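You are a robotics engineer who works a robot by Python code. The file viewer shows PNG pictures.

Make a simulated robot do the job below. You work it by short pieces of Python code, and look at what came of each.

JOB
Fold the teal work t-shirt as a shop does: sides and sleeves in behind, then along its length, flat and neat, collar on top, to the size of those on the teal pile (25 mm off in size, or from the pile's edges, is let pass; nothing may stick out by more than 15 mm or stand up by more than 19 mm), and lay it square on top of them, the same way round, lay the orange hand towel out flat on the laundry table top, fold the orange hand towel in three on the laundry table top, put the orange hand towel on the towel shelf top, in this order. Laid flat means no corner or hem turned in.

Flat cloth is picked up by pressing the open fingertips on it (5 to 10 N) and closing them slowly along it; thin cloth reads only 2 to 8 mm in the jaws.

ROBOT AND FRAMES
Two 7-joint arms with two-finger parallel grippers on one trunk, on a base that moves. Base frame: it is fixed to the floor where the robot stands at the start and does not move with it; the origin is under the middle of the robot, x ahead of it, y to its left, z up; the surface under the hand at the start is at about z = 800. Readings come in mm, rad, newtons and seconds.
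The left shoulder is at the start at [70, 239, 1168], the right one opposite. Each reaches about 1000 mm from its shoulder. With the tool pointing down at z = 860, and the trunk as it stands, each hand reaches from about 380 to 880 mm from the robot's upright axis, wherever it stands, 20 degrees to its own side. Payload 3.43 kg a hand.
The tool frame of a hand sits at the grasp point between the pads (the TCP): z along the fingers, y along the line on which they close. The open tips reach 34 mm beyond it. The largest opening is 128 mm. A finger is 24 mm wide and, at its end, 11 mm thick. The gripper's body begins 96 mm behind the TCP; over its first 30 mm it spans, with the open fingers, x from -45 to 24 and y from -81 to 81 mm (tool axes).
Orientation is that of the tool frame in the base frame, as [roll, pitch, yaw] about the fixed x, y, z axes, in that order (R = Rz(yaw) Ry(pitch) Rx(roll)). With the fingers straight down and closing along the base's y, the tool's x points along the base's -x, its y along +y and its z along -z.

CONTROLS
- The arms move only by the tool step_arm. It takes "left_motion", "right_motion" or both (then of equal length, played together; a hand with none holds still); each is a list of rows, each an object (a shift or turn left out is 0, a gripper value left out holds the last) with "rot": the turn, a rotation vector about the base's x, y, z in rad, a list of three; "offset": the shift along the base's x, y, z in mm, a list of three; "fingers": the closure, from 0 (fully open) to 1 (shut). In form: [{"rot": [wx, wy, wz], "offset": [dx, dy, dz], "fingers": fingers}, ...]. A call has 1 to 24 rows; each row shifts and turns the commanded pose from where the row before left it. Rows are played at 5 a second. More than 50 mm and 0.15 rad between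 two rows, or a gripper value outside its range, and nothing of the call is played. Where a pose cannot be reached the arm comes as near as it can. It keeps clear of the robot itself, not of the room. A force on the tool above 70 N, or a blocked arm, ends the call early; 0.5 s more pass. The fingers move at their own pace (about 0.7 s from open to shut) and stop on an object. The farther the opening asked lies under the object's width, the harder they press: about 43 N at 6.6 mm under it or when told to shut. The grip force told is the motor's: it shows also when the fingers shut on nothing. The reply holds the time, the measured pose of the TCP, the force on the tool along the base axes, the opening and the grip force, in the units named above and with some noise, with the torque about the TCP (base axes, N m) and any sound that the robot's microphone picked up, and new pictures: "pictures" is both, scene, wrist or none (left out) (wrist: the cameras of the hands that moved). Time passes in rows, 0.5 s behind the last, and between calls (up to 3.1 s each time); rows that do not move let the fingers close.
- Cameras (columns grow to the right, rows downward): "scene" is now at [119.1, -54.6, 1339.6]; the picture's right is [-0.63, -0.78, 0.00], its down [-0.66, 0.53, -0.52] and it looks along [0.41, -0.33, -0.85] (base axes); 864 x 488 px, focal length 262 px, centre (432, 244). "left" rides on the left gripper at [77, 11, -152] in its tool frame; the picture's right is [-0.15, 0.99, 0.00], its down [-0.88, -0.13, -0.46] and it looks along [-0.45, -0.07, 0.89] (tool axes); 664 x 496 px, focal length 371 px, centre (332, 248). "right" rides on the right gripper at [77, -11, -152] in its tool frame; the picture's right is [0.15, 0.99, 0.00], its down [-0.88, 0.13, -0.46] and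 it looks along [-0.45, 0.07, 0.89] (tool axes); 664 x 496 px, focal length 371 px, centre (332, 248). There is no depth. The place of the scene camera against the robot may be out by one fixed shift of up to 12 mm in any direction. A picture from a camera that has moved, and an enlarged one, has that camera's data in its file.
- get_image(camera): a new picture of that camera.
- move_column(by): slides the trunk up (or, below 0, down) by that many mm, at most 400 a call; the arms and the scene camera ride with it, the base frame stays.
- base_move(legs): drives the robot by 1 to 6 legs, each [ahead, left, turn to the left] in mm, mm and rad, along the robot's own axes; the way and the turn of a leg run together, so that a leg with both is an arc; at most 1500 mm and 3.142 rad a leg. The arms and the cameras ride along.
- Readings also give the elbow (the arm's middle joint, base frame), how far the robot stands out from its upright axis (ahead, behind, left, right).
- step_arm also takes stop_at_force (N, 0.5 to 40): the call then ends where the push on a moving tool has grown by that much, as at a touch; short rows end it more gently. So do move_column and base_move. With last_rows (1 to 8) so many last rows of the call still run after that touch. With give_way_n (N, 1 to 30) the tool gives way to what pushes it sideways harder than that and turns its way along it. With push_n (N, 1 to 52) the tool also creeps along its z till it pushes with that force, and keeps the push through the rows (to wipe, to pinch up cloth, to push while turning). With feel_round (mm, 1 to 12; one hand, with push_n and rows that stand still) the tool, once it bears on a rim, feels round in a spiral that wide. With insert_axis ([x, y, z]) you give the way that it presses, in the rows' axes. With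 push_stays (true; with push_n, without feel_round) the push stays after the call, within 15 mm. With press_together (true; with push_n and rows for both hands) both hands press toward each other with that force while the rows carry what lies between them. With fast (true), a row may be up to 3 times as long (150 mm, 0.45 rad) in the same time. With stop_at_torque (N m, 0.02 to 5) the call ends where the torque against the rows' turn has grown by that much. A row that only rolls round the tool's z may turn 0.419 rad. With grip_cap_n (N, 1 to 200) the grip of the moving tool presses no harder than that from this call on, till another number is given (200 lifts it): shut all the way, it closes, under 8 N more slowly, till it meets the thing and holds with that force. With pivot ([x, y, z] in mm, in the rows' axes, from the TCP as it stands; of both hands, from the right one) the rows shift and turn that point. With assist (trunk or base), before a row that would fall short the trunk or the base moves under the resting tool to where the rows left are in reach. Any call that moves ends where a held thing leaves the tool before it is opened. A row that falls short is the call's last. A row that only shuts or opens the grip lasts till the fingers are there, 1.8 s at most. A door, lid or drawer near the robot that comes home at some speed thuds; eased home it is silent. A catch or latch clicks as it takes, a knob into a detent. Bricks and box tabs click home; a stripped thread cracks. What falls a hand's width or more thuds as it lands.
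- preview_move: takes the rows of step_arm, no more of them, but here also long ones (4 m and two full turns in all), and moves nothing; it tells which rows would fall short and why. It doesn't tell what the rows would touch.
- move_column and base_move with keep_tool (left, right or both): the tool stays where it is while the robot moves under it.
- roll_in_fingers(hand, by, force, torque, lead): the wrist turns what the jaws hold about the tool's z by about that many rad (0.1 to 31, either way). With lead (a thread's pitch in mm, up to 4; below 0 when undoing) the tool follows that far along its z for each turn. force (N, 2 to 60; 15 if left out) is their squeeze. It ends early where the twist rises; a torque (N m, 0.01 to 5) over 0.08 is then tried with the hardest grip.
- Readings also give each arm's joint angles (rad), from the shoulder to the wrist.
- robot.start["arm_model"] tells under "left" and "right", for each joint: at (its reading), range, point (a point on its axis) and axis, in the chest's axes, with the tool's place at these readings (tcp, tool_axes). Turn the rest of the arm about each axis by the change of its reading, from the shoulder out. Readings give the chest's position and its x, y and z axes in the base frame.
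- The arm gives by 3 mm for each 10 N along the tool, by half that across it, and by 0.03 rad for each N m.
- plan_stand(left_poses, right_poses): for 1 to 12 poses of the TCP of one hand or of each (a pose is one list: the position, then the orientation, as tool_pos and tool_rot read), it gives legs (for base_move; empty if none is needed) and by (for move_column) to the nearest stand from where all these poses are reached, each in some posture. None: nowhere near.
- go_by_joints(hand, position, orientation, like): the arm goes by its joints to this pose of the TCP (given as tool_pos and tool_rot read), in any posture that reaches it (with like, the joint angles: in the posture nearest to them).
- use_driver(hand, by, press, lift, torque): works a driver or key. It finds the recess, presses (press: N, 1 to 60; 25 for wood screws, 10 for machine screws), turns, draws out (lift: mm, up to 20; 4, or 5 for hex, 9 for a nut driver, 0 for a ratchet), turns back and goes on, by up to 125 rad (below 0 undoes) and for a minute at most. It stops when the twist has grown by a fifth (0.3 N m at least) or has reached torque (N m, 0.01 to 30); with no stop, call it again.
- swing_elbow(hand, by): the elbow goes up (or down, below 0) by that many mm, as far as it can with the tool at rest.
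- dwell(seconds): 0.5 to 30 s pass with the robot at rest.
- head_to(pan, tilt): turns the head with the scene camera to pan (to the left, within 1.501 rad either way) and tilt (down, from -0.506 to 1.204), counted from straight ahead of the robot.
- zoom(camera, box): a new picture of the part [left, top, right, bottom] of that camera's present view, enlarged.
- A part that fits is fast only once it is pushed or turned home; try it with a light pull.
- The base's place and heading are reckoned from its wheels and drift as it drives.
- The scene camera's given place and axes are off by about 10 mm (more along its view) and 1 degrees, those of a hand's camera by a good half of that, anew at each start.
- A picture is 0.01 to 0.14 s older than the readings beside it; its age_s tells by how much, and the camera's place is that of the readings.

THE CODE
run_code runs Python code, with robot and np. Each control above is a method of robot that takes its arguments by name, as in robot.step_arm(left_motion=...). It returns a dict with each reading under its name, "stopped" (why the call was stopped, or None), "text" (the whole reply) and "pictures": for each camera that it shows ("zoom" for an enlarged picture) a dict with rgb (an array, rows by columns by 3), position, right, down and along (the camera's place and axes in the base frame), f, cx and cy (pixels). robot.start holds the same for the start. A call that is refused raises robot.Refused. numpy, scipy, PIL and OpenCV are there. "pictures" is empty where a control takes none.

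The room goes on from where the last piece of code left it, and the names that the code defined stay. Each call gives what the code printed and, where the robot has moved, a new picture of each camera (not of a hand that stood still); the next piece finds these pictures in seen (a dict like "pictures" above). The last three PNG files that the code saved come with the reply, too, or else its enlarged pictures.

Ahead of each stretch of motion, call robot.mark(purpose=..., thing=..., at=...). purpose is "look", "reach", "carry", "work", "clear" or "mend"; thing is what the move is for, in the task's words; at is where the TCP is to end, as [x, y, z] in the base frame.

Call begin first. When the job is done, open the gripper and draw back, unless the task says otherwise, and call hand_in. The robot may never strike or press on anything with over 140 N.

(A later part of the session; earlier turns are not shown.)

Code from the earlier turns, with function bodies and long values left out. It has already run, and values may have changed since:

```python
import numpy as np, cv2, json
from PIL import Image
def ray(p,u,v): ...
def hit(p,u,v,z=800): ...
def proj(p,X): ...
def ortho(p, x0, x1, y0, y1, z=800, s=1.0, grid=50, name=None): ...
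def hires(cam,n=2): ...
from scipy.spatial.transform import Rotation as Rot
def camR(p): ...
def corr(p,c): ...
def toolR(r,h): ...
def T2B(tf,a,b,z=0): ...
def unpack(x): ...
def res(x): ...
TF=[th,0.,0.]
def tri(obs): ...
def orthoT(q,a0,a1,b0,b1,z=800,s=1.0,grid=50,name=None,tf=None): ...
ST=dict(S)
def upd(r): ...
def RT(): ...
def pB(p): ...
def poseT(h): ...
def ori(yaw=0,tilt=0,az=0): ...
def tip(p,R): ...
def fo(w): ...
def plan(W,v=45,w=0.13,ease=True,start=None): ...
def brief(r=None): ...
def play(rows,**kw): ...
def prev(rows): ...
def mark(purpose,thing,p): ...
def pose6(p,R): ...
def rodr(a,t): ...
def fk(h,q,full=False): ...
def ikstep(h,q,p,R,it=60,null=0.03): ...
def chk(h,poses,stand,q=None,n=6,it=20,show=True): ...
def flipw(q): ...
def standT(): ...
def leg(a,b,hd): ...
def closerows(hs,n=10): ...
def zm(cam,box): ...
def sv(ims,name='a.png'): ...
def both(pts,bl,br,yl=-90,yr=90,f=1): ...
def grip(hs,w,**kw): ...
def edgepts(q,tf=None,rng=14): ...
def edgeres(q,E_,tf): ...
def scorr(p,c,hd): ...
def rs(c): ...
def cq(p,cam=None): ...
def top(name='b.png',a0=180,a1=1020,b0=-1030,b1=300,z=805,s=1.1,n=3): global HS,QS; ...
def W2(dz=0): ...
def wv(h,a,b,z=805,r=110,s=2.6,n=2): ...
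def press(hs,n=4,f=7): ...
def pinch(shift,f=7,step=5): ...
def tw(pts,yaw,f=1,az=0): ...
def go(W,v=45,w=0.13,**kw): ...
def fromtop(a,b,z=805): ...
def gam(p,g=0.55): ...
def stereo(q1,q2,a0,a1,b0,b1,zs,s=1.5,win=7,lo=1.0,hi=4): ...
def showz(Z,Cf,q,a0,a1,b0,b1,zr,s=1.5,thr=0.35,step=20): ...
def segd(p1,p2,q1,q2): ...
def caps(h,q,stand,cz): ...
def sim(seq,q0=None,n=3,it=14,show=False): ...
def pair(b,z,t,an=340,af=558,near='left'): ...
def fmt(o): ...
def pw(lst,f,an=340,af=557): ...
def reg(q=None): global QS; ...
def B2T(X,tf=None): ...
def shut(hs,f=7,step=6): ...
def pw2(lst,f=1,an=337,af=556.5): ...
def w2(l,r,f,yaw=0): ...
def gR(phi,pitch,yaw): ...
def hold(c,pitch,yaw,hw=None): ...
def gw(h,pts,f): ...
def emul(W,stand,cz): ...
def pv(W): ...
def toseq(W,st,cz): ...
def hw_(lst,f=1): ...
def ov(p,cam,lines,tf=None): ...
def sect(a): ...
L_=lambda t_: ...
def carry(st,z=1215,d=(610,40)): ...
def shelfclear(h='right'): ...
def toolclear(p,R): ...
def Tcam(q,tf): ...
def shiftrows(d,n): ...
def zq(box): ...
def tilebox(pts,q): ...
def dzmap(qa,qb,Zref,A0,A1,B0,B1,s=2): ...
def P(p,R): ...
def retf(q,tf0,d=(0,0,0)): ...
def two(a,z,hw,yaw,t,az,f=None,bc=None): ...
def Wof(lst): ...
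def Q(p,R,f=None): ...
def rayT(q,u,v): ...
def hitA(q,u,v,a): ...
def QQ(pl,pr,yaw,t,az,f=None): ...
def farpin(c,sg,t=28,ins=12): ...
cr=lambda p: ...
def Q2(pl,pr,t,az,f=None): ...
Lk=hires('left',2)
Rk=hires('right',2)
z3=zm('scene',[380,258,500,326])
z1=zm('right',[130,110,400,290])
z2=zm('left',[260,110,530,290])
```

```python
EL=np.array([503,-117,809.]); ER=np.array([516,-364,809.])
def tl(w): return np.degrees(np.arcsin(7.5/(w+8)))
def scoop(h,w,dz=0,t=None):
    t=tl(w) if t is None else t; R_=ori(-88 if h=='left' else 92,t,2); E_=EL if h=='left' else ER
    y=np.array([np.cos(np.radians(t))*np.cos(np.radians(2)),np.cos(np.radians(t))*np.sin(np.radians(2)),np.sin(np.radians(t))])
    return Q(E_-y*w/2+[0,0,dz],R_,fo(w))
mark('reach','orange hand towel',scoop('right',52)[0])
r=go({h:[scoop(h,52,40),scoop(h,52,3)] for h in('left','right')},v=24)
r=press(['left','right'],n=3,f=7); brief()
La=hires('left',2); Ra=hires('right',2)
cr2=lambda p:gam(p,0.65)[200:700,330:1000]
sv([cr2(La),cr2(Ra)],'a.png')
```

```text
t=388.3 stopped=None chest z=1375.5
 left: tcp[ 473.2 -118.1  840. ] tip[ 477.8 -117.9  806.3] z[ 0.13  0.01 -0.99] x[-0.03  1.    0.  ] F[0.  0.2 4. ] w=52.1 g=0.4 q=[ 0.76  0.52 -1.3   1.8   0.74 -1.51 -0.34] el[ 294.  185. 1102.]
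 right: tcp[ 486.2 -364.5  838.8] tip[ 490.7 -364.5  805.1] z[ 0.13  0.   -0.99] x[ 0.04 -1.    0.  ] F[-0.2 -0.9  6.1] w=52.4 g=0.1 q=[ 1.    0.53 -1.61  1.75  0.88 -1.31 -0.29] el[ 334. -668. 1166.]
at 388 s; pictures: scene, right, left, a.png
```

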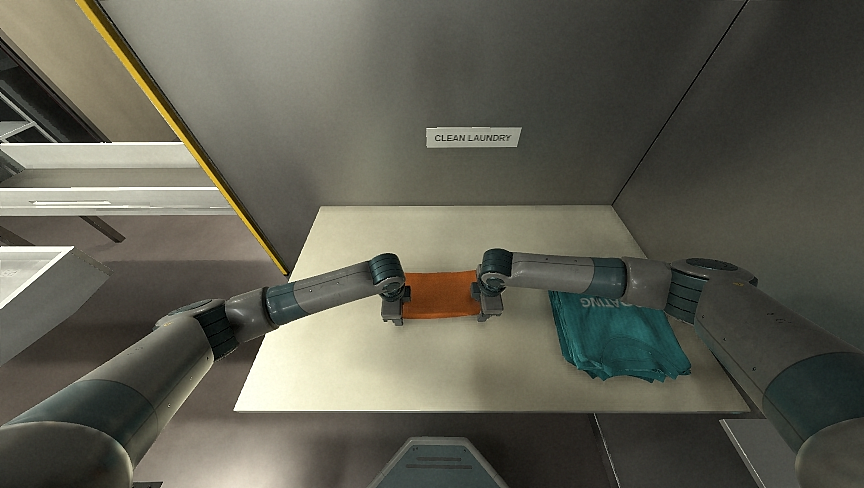

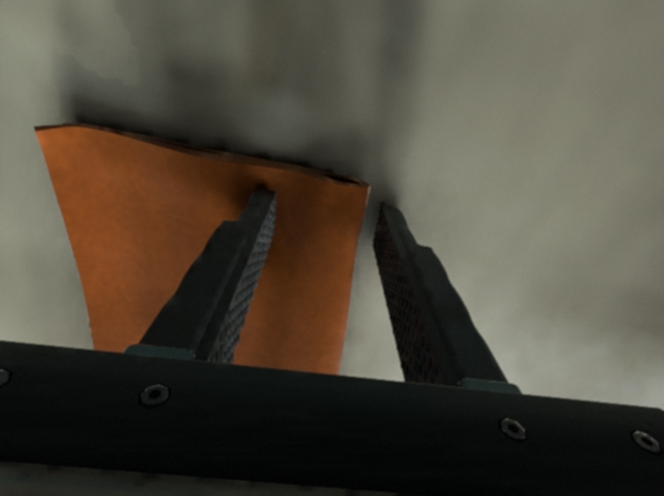

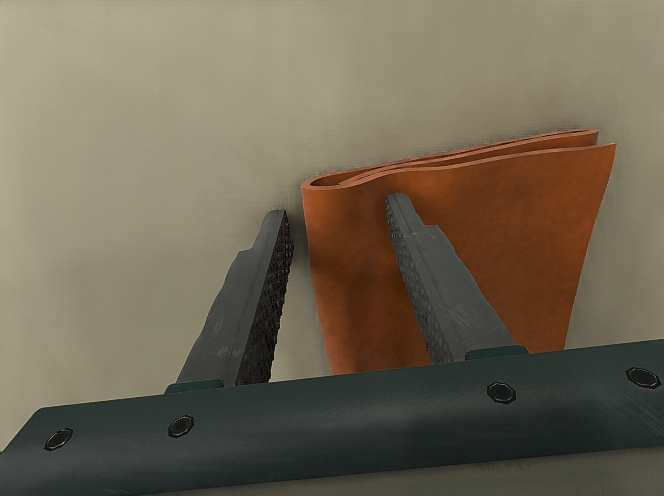

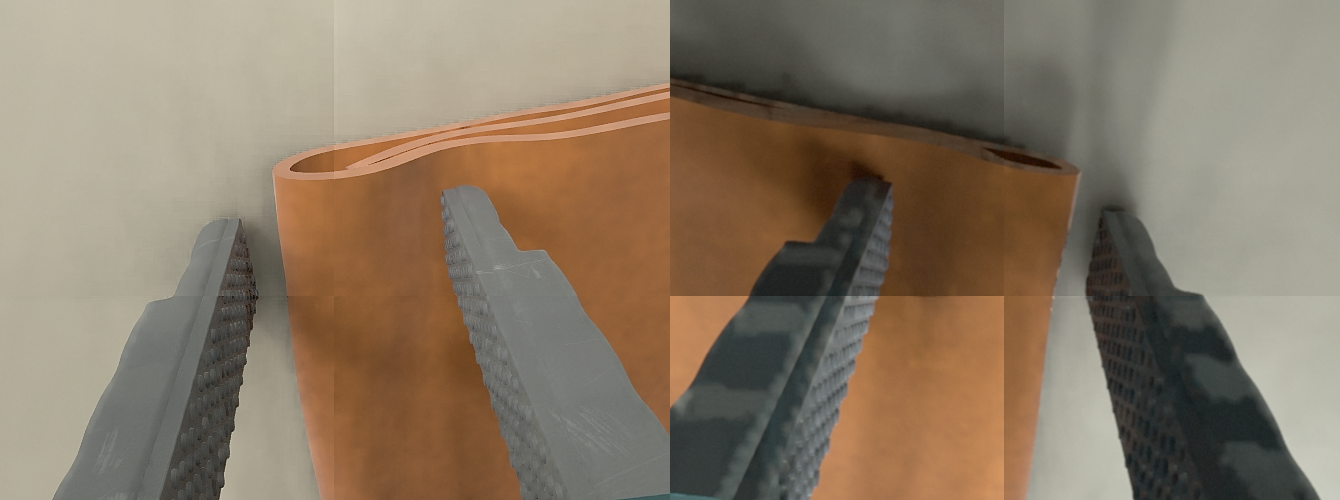

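```python
ws=[52,47,42,37,32,27,22,18,14.5,12]
rows={}
for h in('left','right'):
    ps=[scoop(h,w) for w in ws]; rows[h]=[]
    for i in range(1,len(ws)):
        dp=RT()@(ps[i][0]-ps[i-1][0]); dr=RT()@Rot.from_matrix(ps[i][1]@ps[i-1][1].T).as_rotvec()
        rows[h].append(dict(offset=dp.round(2).tolist(),rot=dr.round(4).tolist(),fingers=round(fo(ws[i]),4) if i<len(ws)-1 else 1.0))
    rows[h].append(dict(offset=[0,0,0],fingers=1.0))
print([np.round(x['offset'],1).tolist() for x in rows['left']])
r=play(rows,push_n=7); brief()
Lb=hires('left',3); Rb=hires('right',3)
sv([gam(Lb,0.6)[400:900,700:1400],gam(Rb,0.55)[400:900,600:1300]],'a.png')
im=top('b.png',380,720,-440,-40,z=815,s=2.8,n=3)
```

```text
[[2.1, 0.4, -0.0], [2.0, 0.4, -0.0], [1.9, 0.4, -0.0], [1.8, 0.3, -0.0], [1.6, 0.3, -0.1], [1.3, 0.2, -0.2], [0.7, 0.1, -0.2], [0.2, 0.0, -0.3], [-0.1, -0.0, -0.4], [0, 0, 0]]
t=390.7 stopped=None chest z=1375.4
 left: tcp[ 484.4 -117.7  838.7] tip[ 497.2 -117.2  807.2] z[ 0.37  0.01 -0.93] x[-0.03  1.    0.  ] F[-1.7 -0.5  5.3] w=7.8 g=20.4 q=[ 0.71  0.55 -1.35  1.89  0.43 -1.45 -0.23] el[ 275.  195. 1090.]
 right: tcp[ 497.2 -363.   838.6] tip[ 510.  -362.5  807.1] z[ 0.38  0.02 -0.93] x[ 0.04 -1.   -0.  ] F[-1.4 -0.3  5.9] w=7.4 g=39.4 q=[ 0.94  0.56 -1.64  1.85  0.54 -1.28 -0.14] el[ 316. -680. 1149.]
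at 391 s; pictures: scene, right, left, a.png, b.png
```

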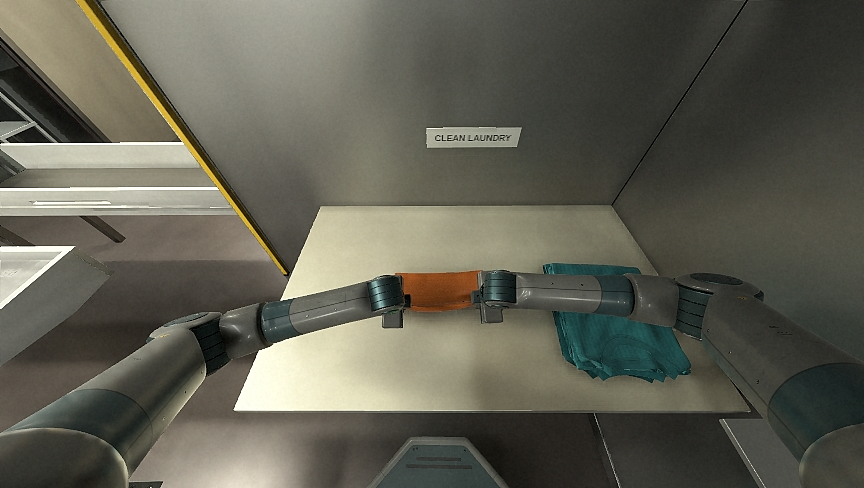

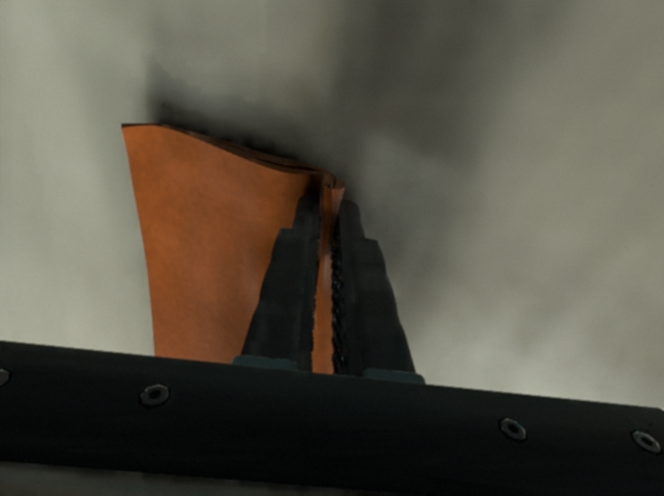

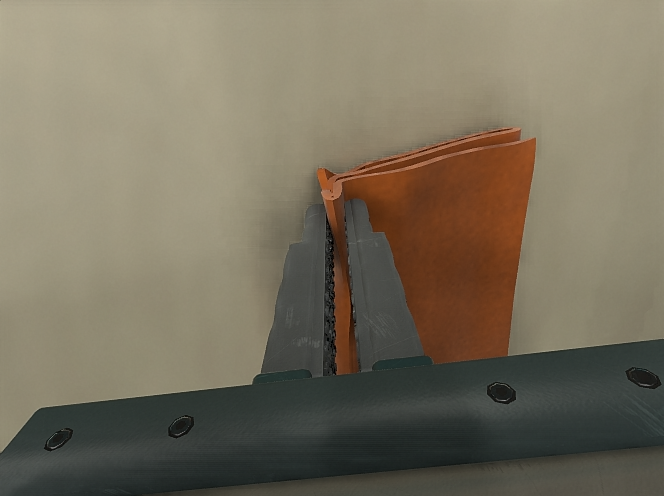

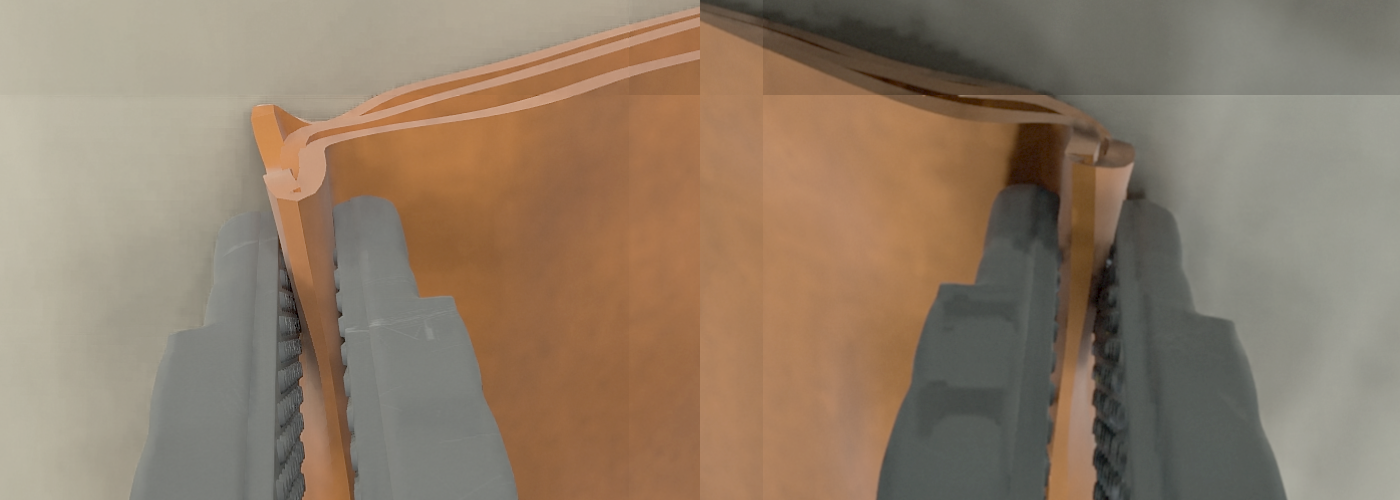

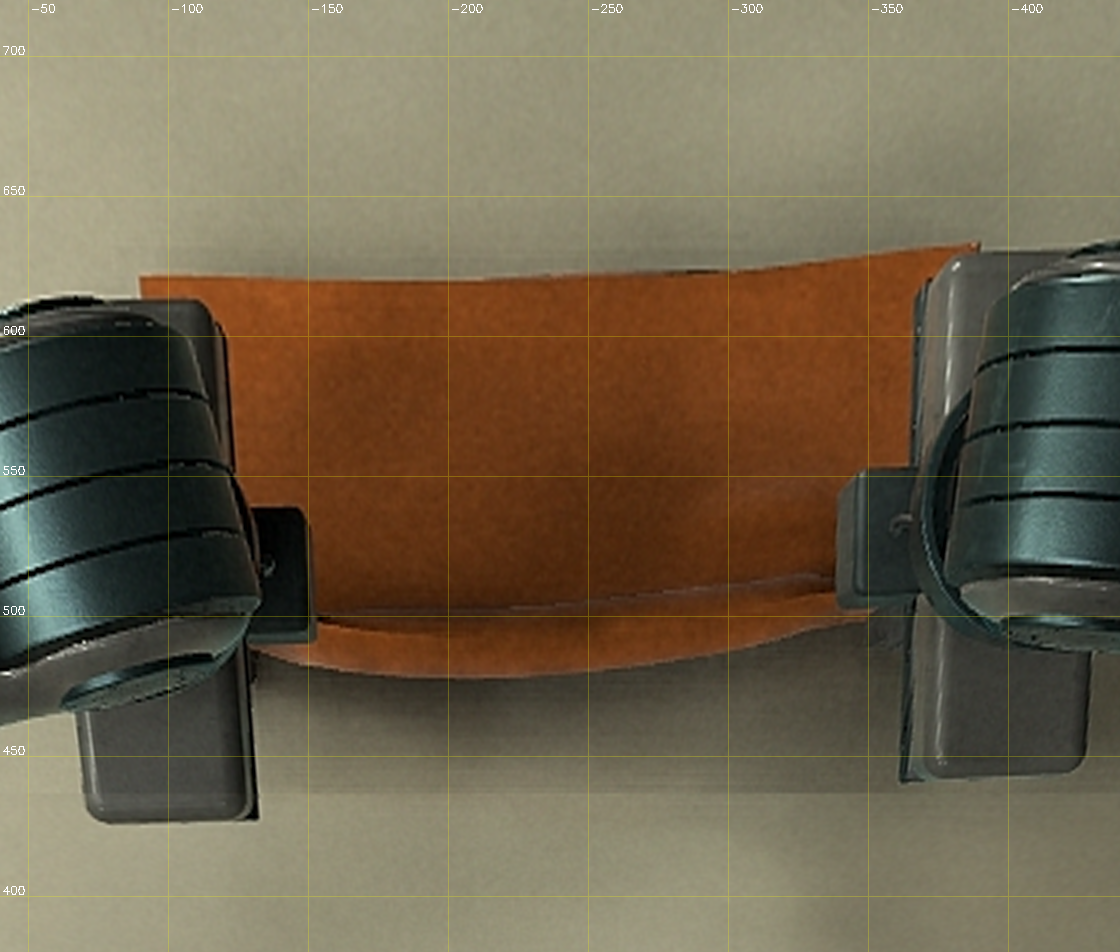

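```python
def Q3(a,z,t,f=None,hw=122.5,bc=-239.8,sk=6.4):
    return {'left':Q((a-sk,bc+hw,z),ori(-88,t,2),f),'right':Q((a+sk,bc-hw,z),ori(92,t,2),f)}
mark('carry','orange hand towel',np.array([-180,-790,1020.]))
r=go(Wof([Q3(512,840,22),Q3(545,900,23),Q3(560,960,24)]),v=20); brief()
Lb=hires('left',2); Rb=hires('right',2)
sv([gam(Lb,0.6)[100:800,350:1100],gam(Rb,0.55)[100:800,230:980]],'a.png')
z=zm('scene',[370,215,510,325]); Image.fromarray(gam(z,0.7)).resize((1120,880),Image.LANCZOS).save('b.png')
```

```text
t=393.3 stopped=None chest z=1374.8
 left: tcp[ 541.1 -118.2  989.5] tip[ 554.9 -117.6  958.5] z[ 0.41  0.02 -0.91] x[-0.04  1.    0.  ] F[-0.4 -0.1  0.2] w=7.6 g=18.8 q=[ 0.92  0.54 -1.22  2.01  0.64 -1.68 -0.27] el[ 332.  193. 1153.]
 right: tcp[ 553.2 -364.4  989. ] tip[ 567.  -364.   957.9] z[ 0.41  0.01 -0.91] x[ 0.03 -1.    0.  ] F[ 0.6  0.3 -2.1] w=6.8 g=37.1 q=[ 1.17  0.59 -1.52  1.97  0.78 -1.45 -0.2 ] el[ 355. -691. 1229.]
at 395 s; pictures: scene, right, left, a.png, b.png
```

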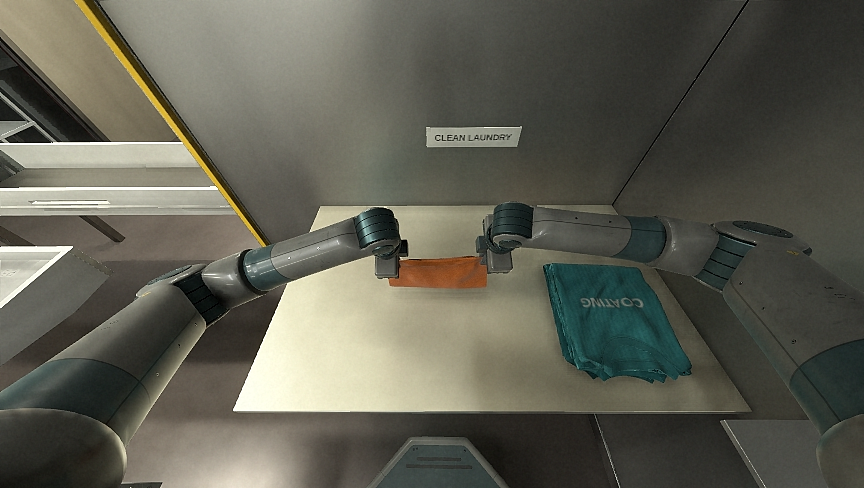

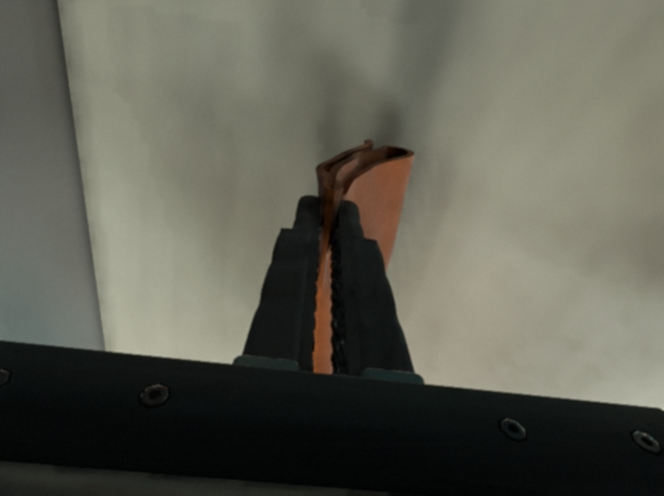

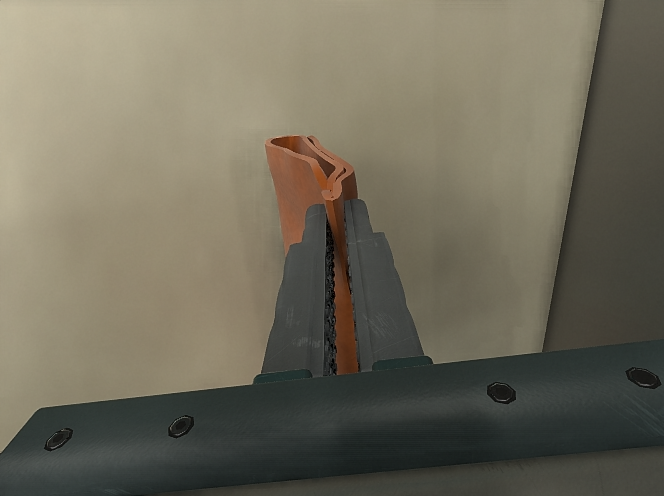

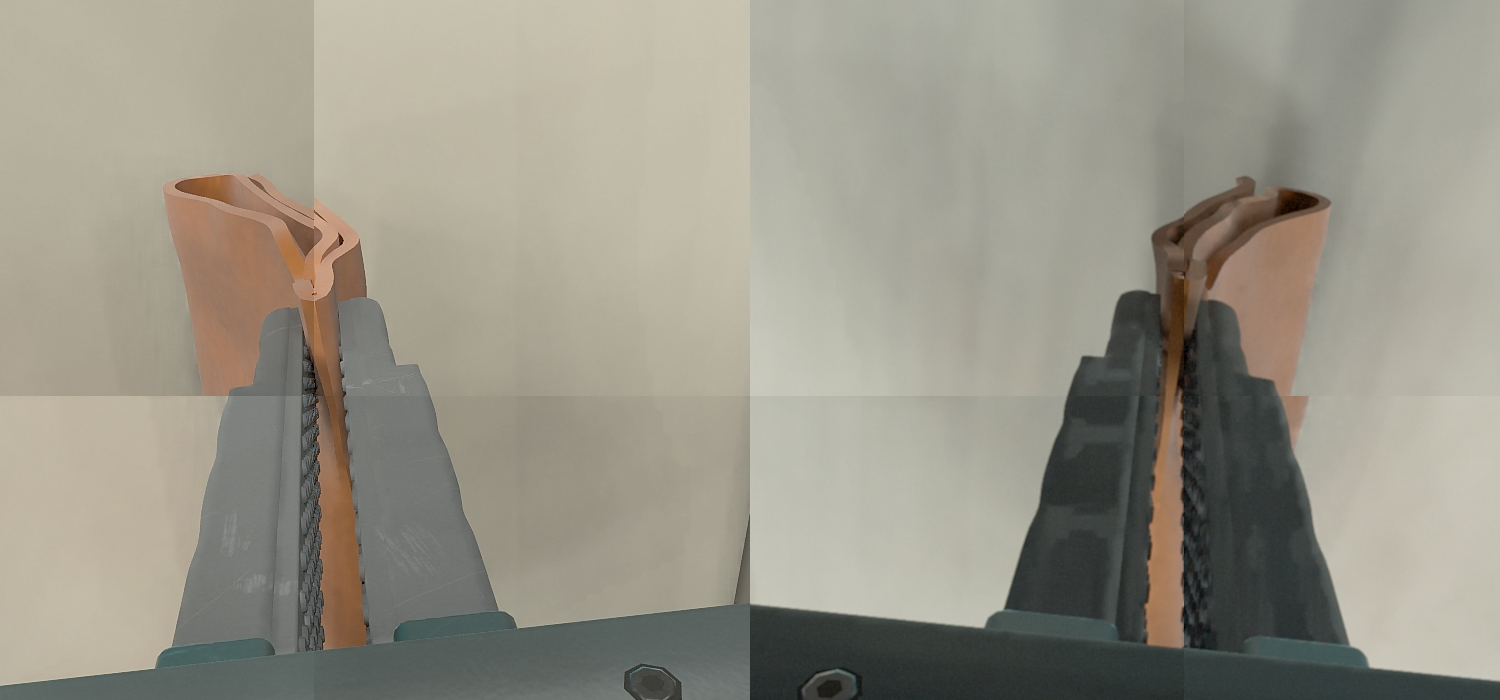

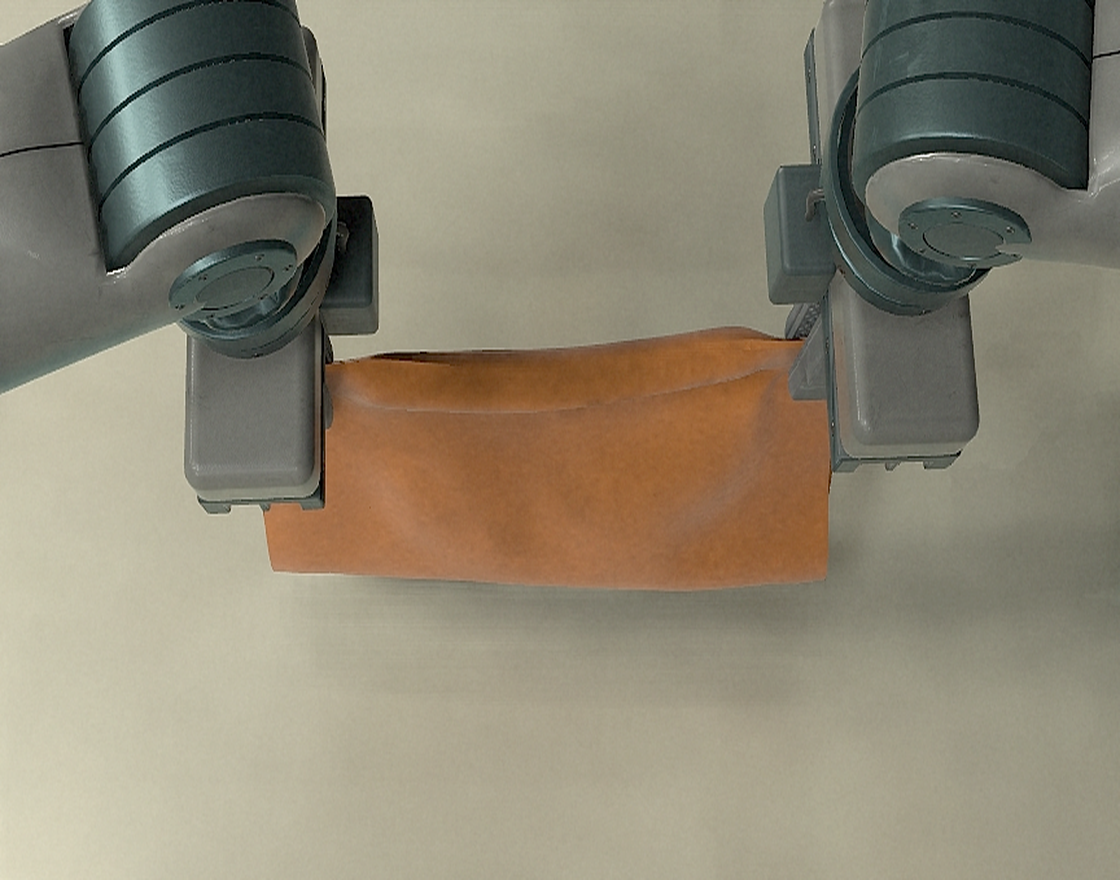

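```python
st=standT(); cz=ST['chest position'][2]
seq=[Q3(575,1070,32),Q3(590,1170,42),Q3(640,1110,42),Q3(580,1050,36),Q3(520,995,28)]
o,q=sim(toseq(Wof(seq),st,cz),show=True); print(pv(Wof(seq)))
mark('look','towel shelf top',np.array([560,-364,990.]))
r=upd(robot.head_to(pan=-1.45,tilt=0.7))
HS=hires('scene',2); QS=cq(HS); Image.fromarray(gam(HS,0.6)).save('a.png')
orthoT(QS,-800,300,-1050,-600,z=981,s=1.0,grid=100,name='b.png');
```

```text
[ -57.18 -236.36   -0.01] 1374.8 (0, np.float64(0.39), 'l4', 141) elbows [ 388.  213. 1324.] [ 373. -698. 1322.] [ 1.4  0.6 -1.6  2.1  0.8 -1.5  0. ] [ 1.4  0.6 -1.6  2.1  0.8 -1.5 -0.1]
[ -57.18 -236.36   -0.01] 1374.8 (0, np.float64(0.3), 'l4', 141) elbows [ 390.  211. 1418.] [ 373. -703. 1395.] [ 1.7  0.6 -1.7  2.2  0.9 -1.5  0.2] [ 1.6  0.6 -1.7  2.2  0.8 -1.5  0. ]
[ -57.18 -236.36   -0.01] 1374.8 (0, np.float64(0.47), 'l4', 141) elbows [ 394.  207. 1350.] [ 377. -694. 1333.] [ 1.5  0.6 -1.7  2.   0.7 -1.5  0. ] [ 1.5  0.6 -1.6  2.   0.7 -1.4 -0.1]
[ -57.18 -236.36   -0.01] 1374.8 (0, np.float64(0.37), 'l4', 141) elbows [ 387.  211. 1314.] [ 368. -699. 1298.] [ 1.4  0.6 -1.7  2.1  0.7 -1.5  0.1] [ 1.4  0.6 -1.6  2.1  0.7 -1.4 -0.1]
[ -57.18 -236.36   -0.01] 1374.8 (0, np.float64(0.32), 'l4', 141) elbows [ 380.  213. 1284.] [ 361. -700. 1273.] [ 1.3  0.6 -1.7  2.2  0.8 -1.5  0.2] [ 1.3  0.6 -1.7  2.2  0.8 -1.5 -0. ]
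every row is in reach
at 397 s; pictures: scene, a.png, b.png
```

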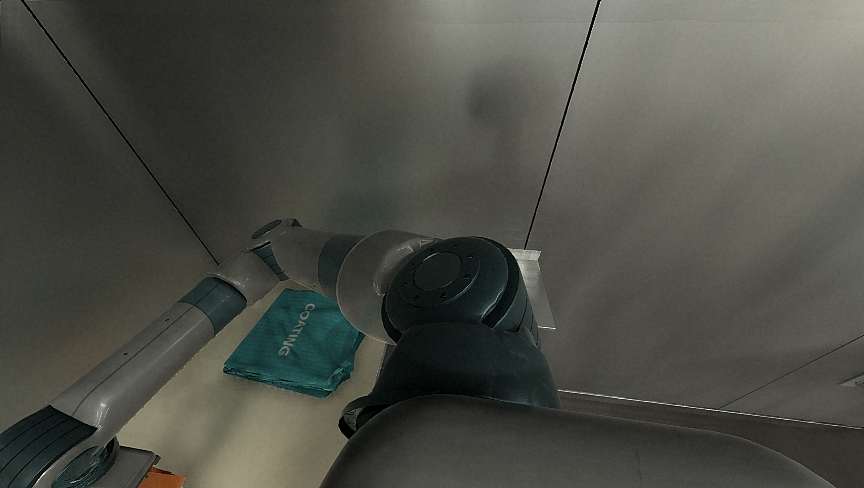

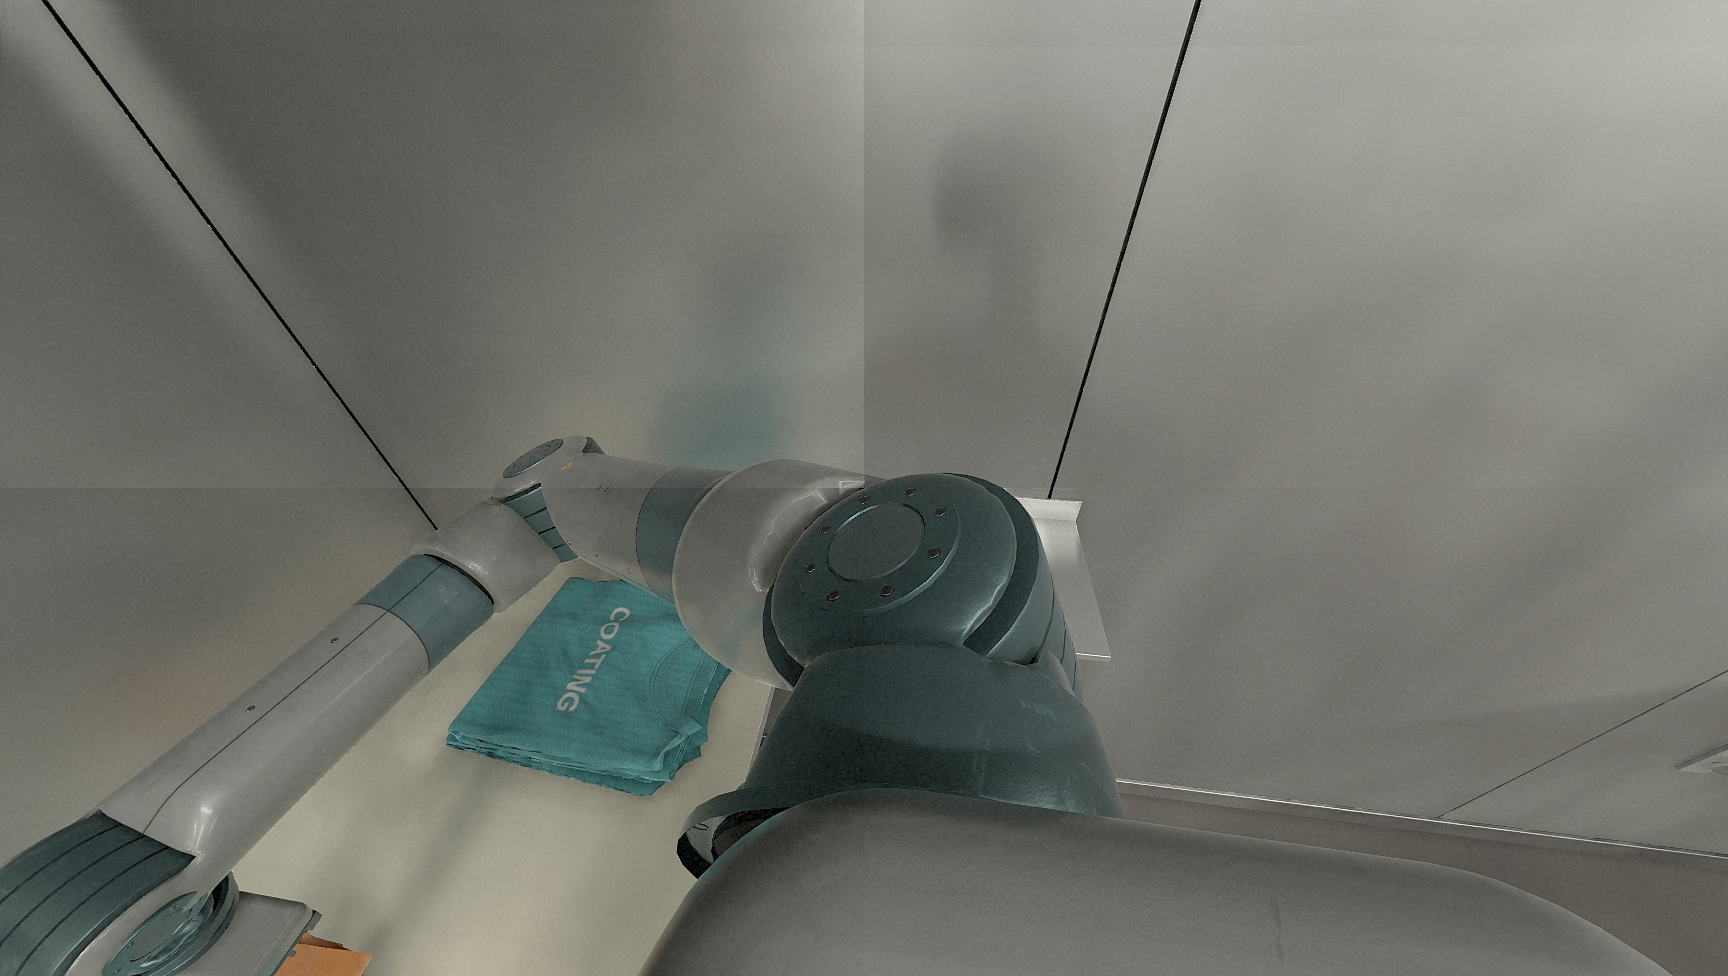

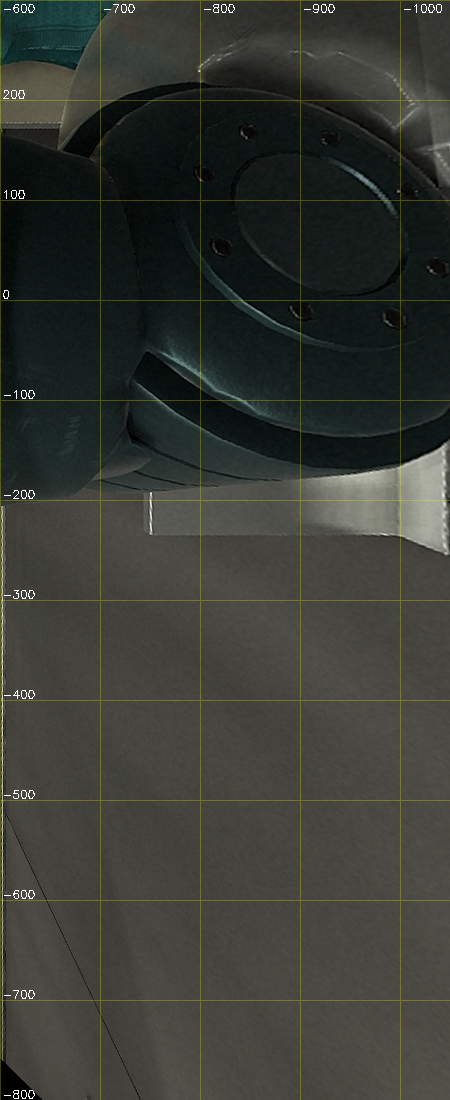

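```python
mark('carry','orange hand towel',np.array([-148,-800,1020.]))
r=upd(robot.head_to(pan=0,tilt=0.85))
r=go(Wof([Q3(572,1070,32),Q3(585,1175,42)]),v=32); brief()
lg=leg(-40,-222,-np.pi/2); print(lg)
el=B2T(ST['right_elbow']); print('elbow radius',np.linalg.norm(el[:2]-standT()[:2]))
```

```text
t=401.7 stopped=None chest z=1375.7
 left: tcp[ 555.9 -117.9 1200. ] tip[ 578.5 -117.1 1174.7] z[ 0.67  0.02 -0.75] x[-0.04  1.   -0.  ] F[-0.9  0.4  0. ] w=7.5 g=19.6 q=[ 1.34  0.58 -1.28  2.26  0.76 -1.83 -0.07] el[ 389.  205. 1298.]
 right: tcp[ 568.8 -363.2 1200. ] tip[ 591.5 -362.5 1174.7] z[ 0.67  0.02 -0.74] x[ 0.04 -1.    0.  ] F[-0.  -0.1 -1.3] w=6.6 g=36.7 q=[ 1.43  0.61 -1.39  2.22  0.8  -1.66 -0.12] el[ 376. -702. 1330.]
[2.1, 24.7, -1.5594]
elbow radius 635.7839648811537
at 402 s; pictures: scene, right, left
```

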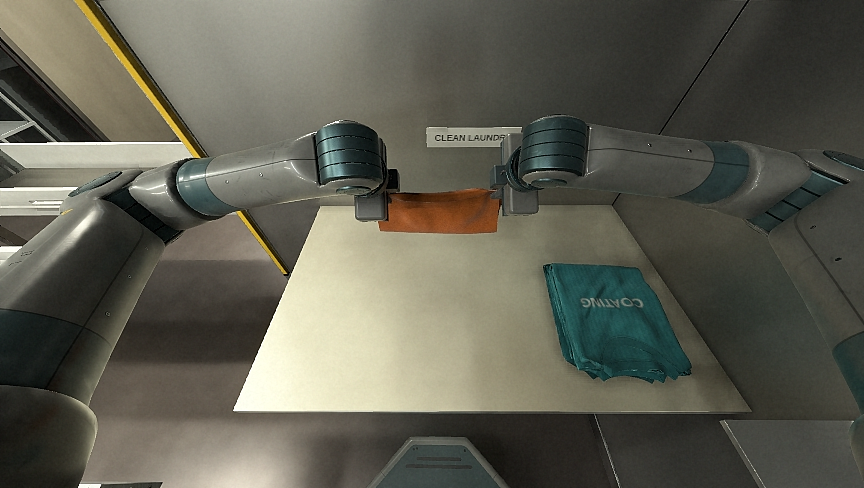

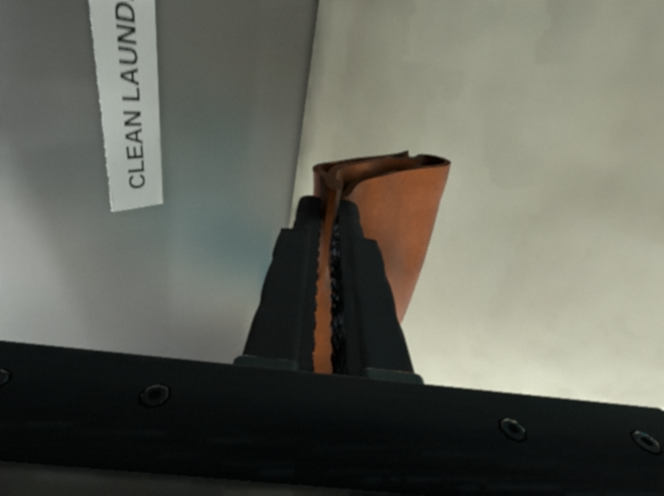

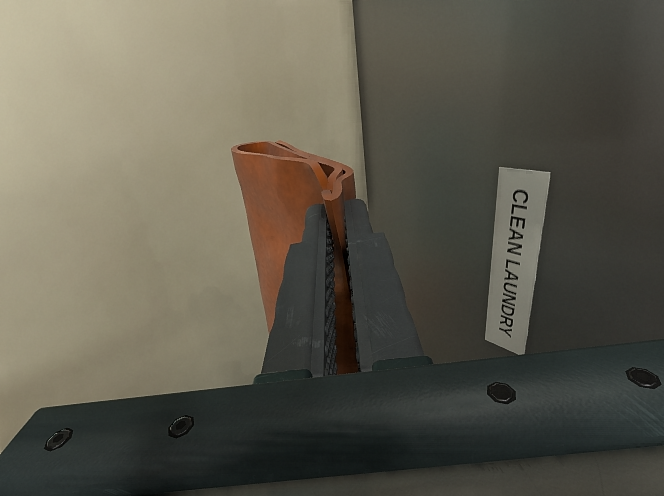

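```python
r=upd(robot.base_move(legs=[lg])); print(r['stopped'],standT()); brief()
HS=hires('scene',3); QS=cq(HS); Image.fromarray(gam(HS,0.65)[::2,::2]).save('a.png')
orthoT(QS,-350,450,-1060,-650,z=981,s=1.6,grid=50,name='b.png');
```

```text
None [ -42.354 -225.125   -1.52 ]
t=405.9 stopped=None chest z=1375.7
 left: tcp[ 116.6 -824.4 1200. ] tip[ 118.7 -847.1 1174.7] z[ 0.06 -0.67 -0.74] x[ 1.   0.1 -0. ] F[0.2 0.9 0. ] w=7.5 g=18.1 q=[ 1.34  0.58 -1.28  2.26  0.75 -1.83 -0.07] el[ 430. -638. 1298.]
 right: tcp[-127.3 -851.9 1200.3] tip[-125.1 -874.5 1175.1] z[ 0.06 -0.67 -0.74] x[-1.   -0.09 -0.  ] F[-0.8 -0.4 -0.8] w=6.6 g=36.7 q=[ 1.43  0.62 -1.39  2.22  0.79 -1.66 -0.12] el[-477. -679. 1329.]
at 406 s; pictures: scene, right, left, a.png, b.png
```

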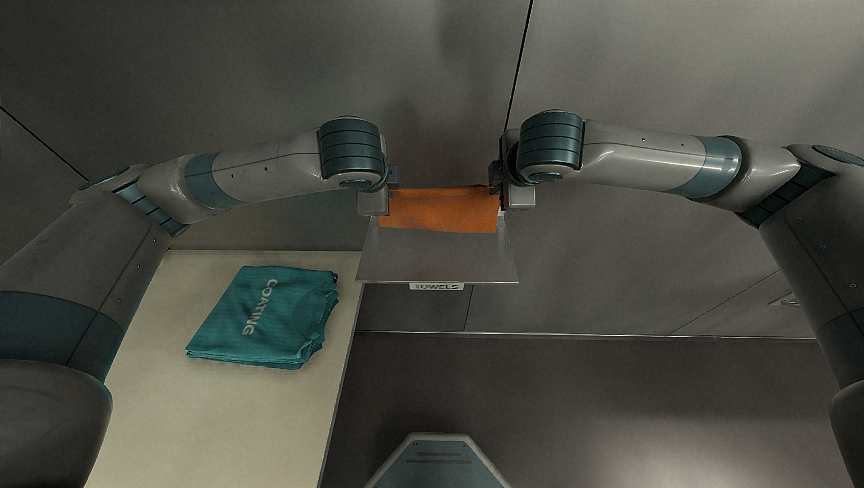

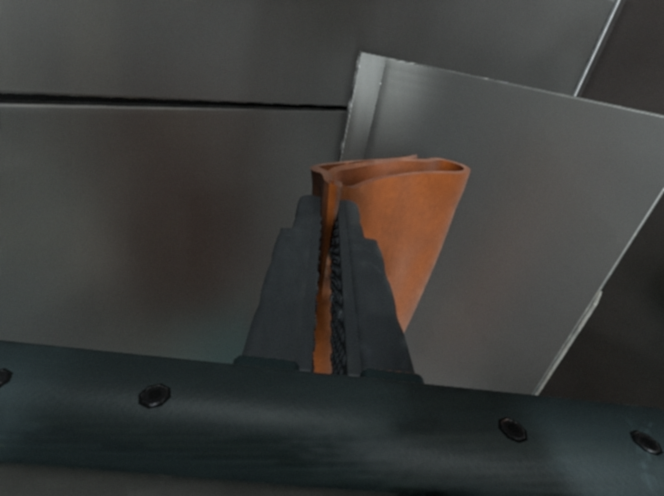

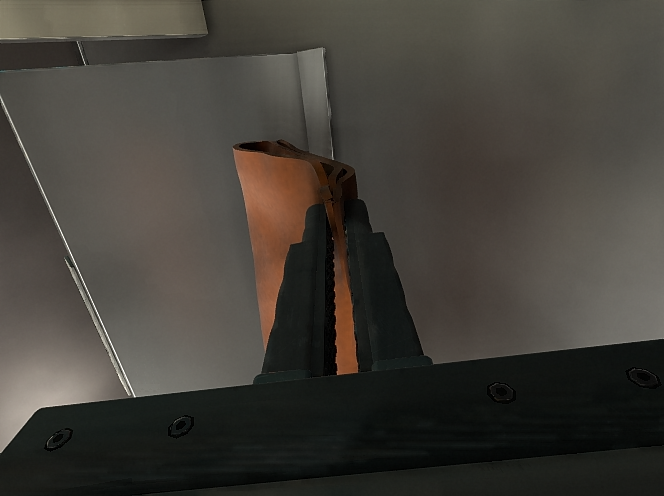

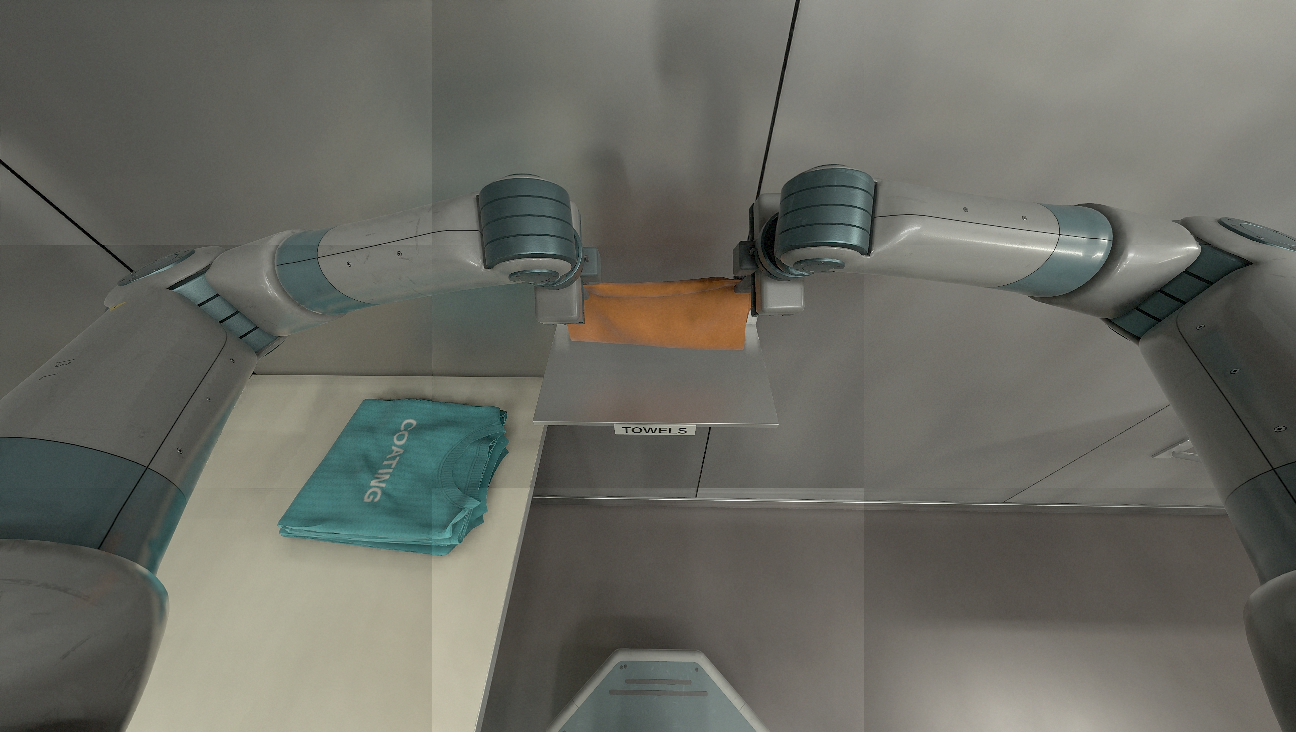

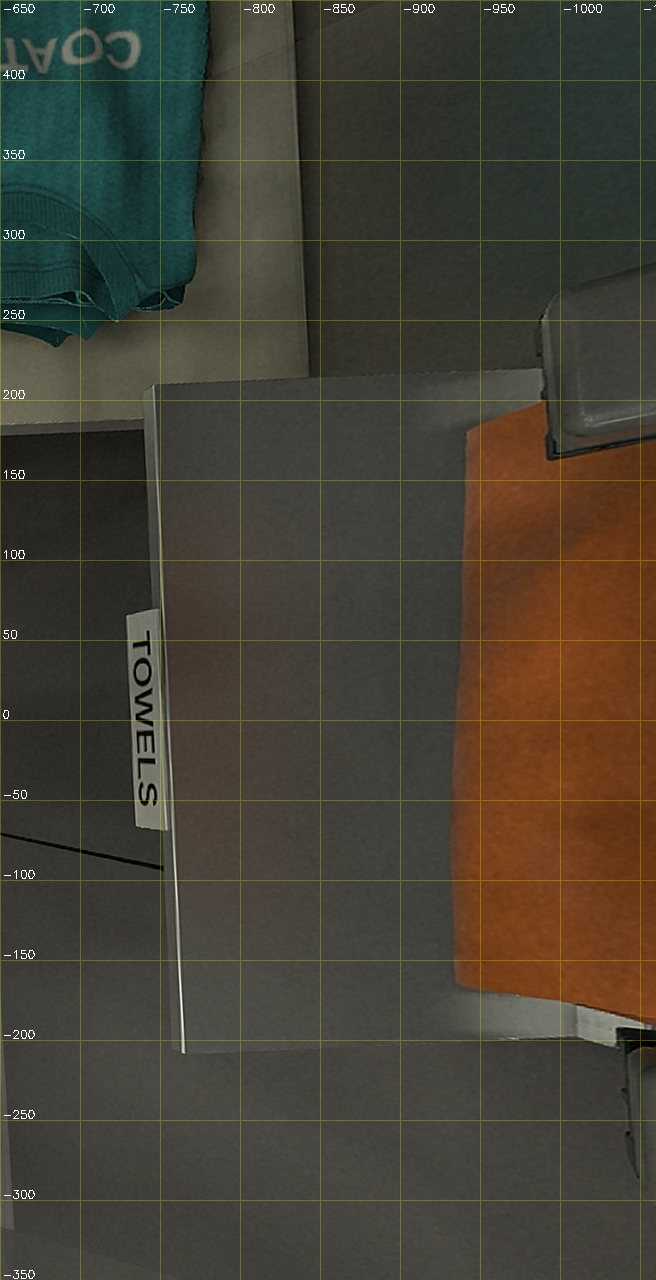

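```python
stB=np.array(ST['robot x, y, heading']); sT=standT()
th=TF[0]+np.radians(2.6)
pp=Rot.from_euler('z',-th).apply([stB[0],stB[1],0])[:2]
TFprev=list(TF); TF[:]=[th,pp[0]-sT[0],pp[1]-sT[1]]; print(standT())
QS2_=cq(hires('scene',2)); TF[:]=list(reg(QS2_)); print(standT()); brief()
Lm=hires('left',2); Rm=hires('right',2); qLm=cq(Lm); qRm=cq(Rm)
ims=[orthoT(q,-280,260,-1060,-700,z=981,s=1.5,grid=50) for q in (QS,qLm,qRm)]
sv([gam({'rgb':i},0.6) for i in ims],'b.png')
```

```text
[ -42.354 -225.125   -1.566]
reg [  0.192 -20.553 -10.076] {'front': (12, 0.4), 'back': (3, -5.3), 'left': (0, nan), 'right': (25, -0.1)}
[ -41.85  -216.373   -1.564]
t=405.9 stopped=None chest z=1375.7
 left: tcp[  90.7 -822.  1200. ] tip[  91.9 -844.8 1174.7] z[ 0.03 -0.67 -0.74] x[ 1.    0.06 -0.  ] F[0.3 0.9 0. ] w=7.5 g=18.1 q=[ 1.34  0.58 -1.28  2.26  0.75 -1.83 -0.07] el[ 412. -650. 1298.]
 right: tcp[-154.1 -838.8 1200.3] tip[-153.  -861.6 1175.1] z[ 0.03 -0.67 -0.74] x[-1.   -0.05 -0.  ] F[-0.8 -0.4 -0.8] w=6.6 g=36.7 q=[ 1.43  0.62 -1.39  2.22  0.79 -1.66 -0.12] el[-496. -650. 1329.]
at 406 s; pictures: b.png
```

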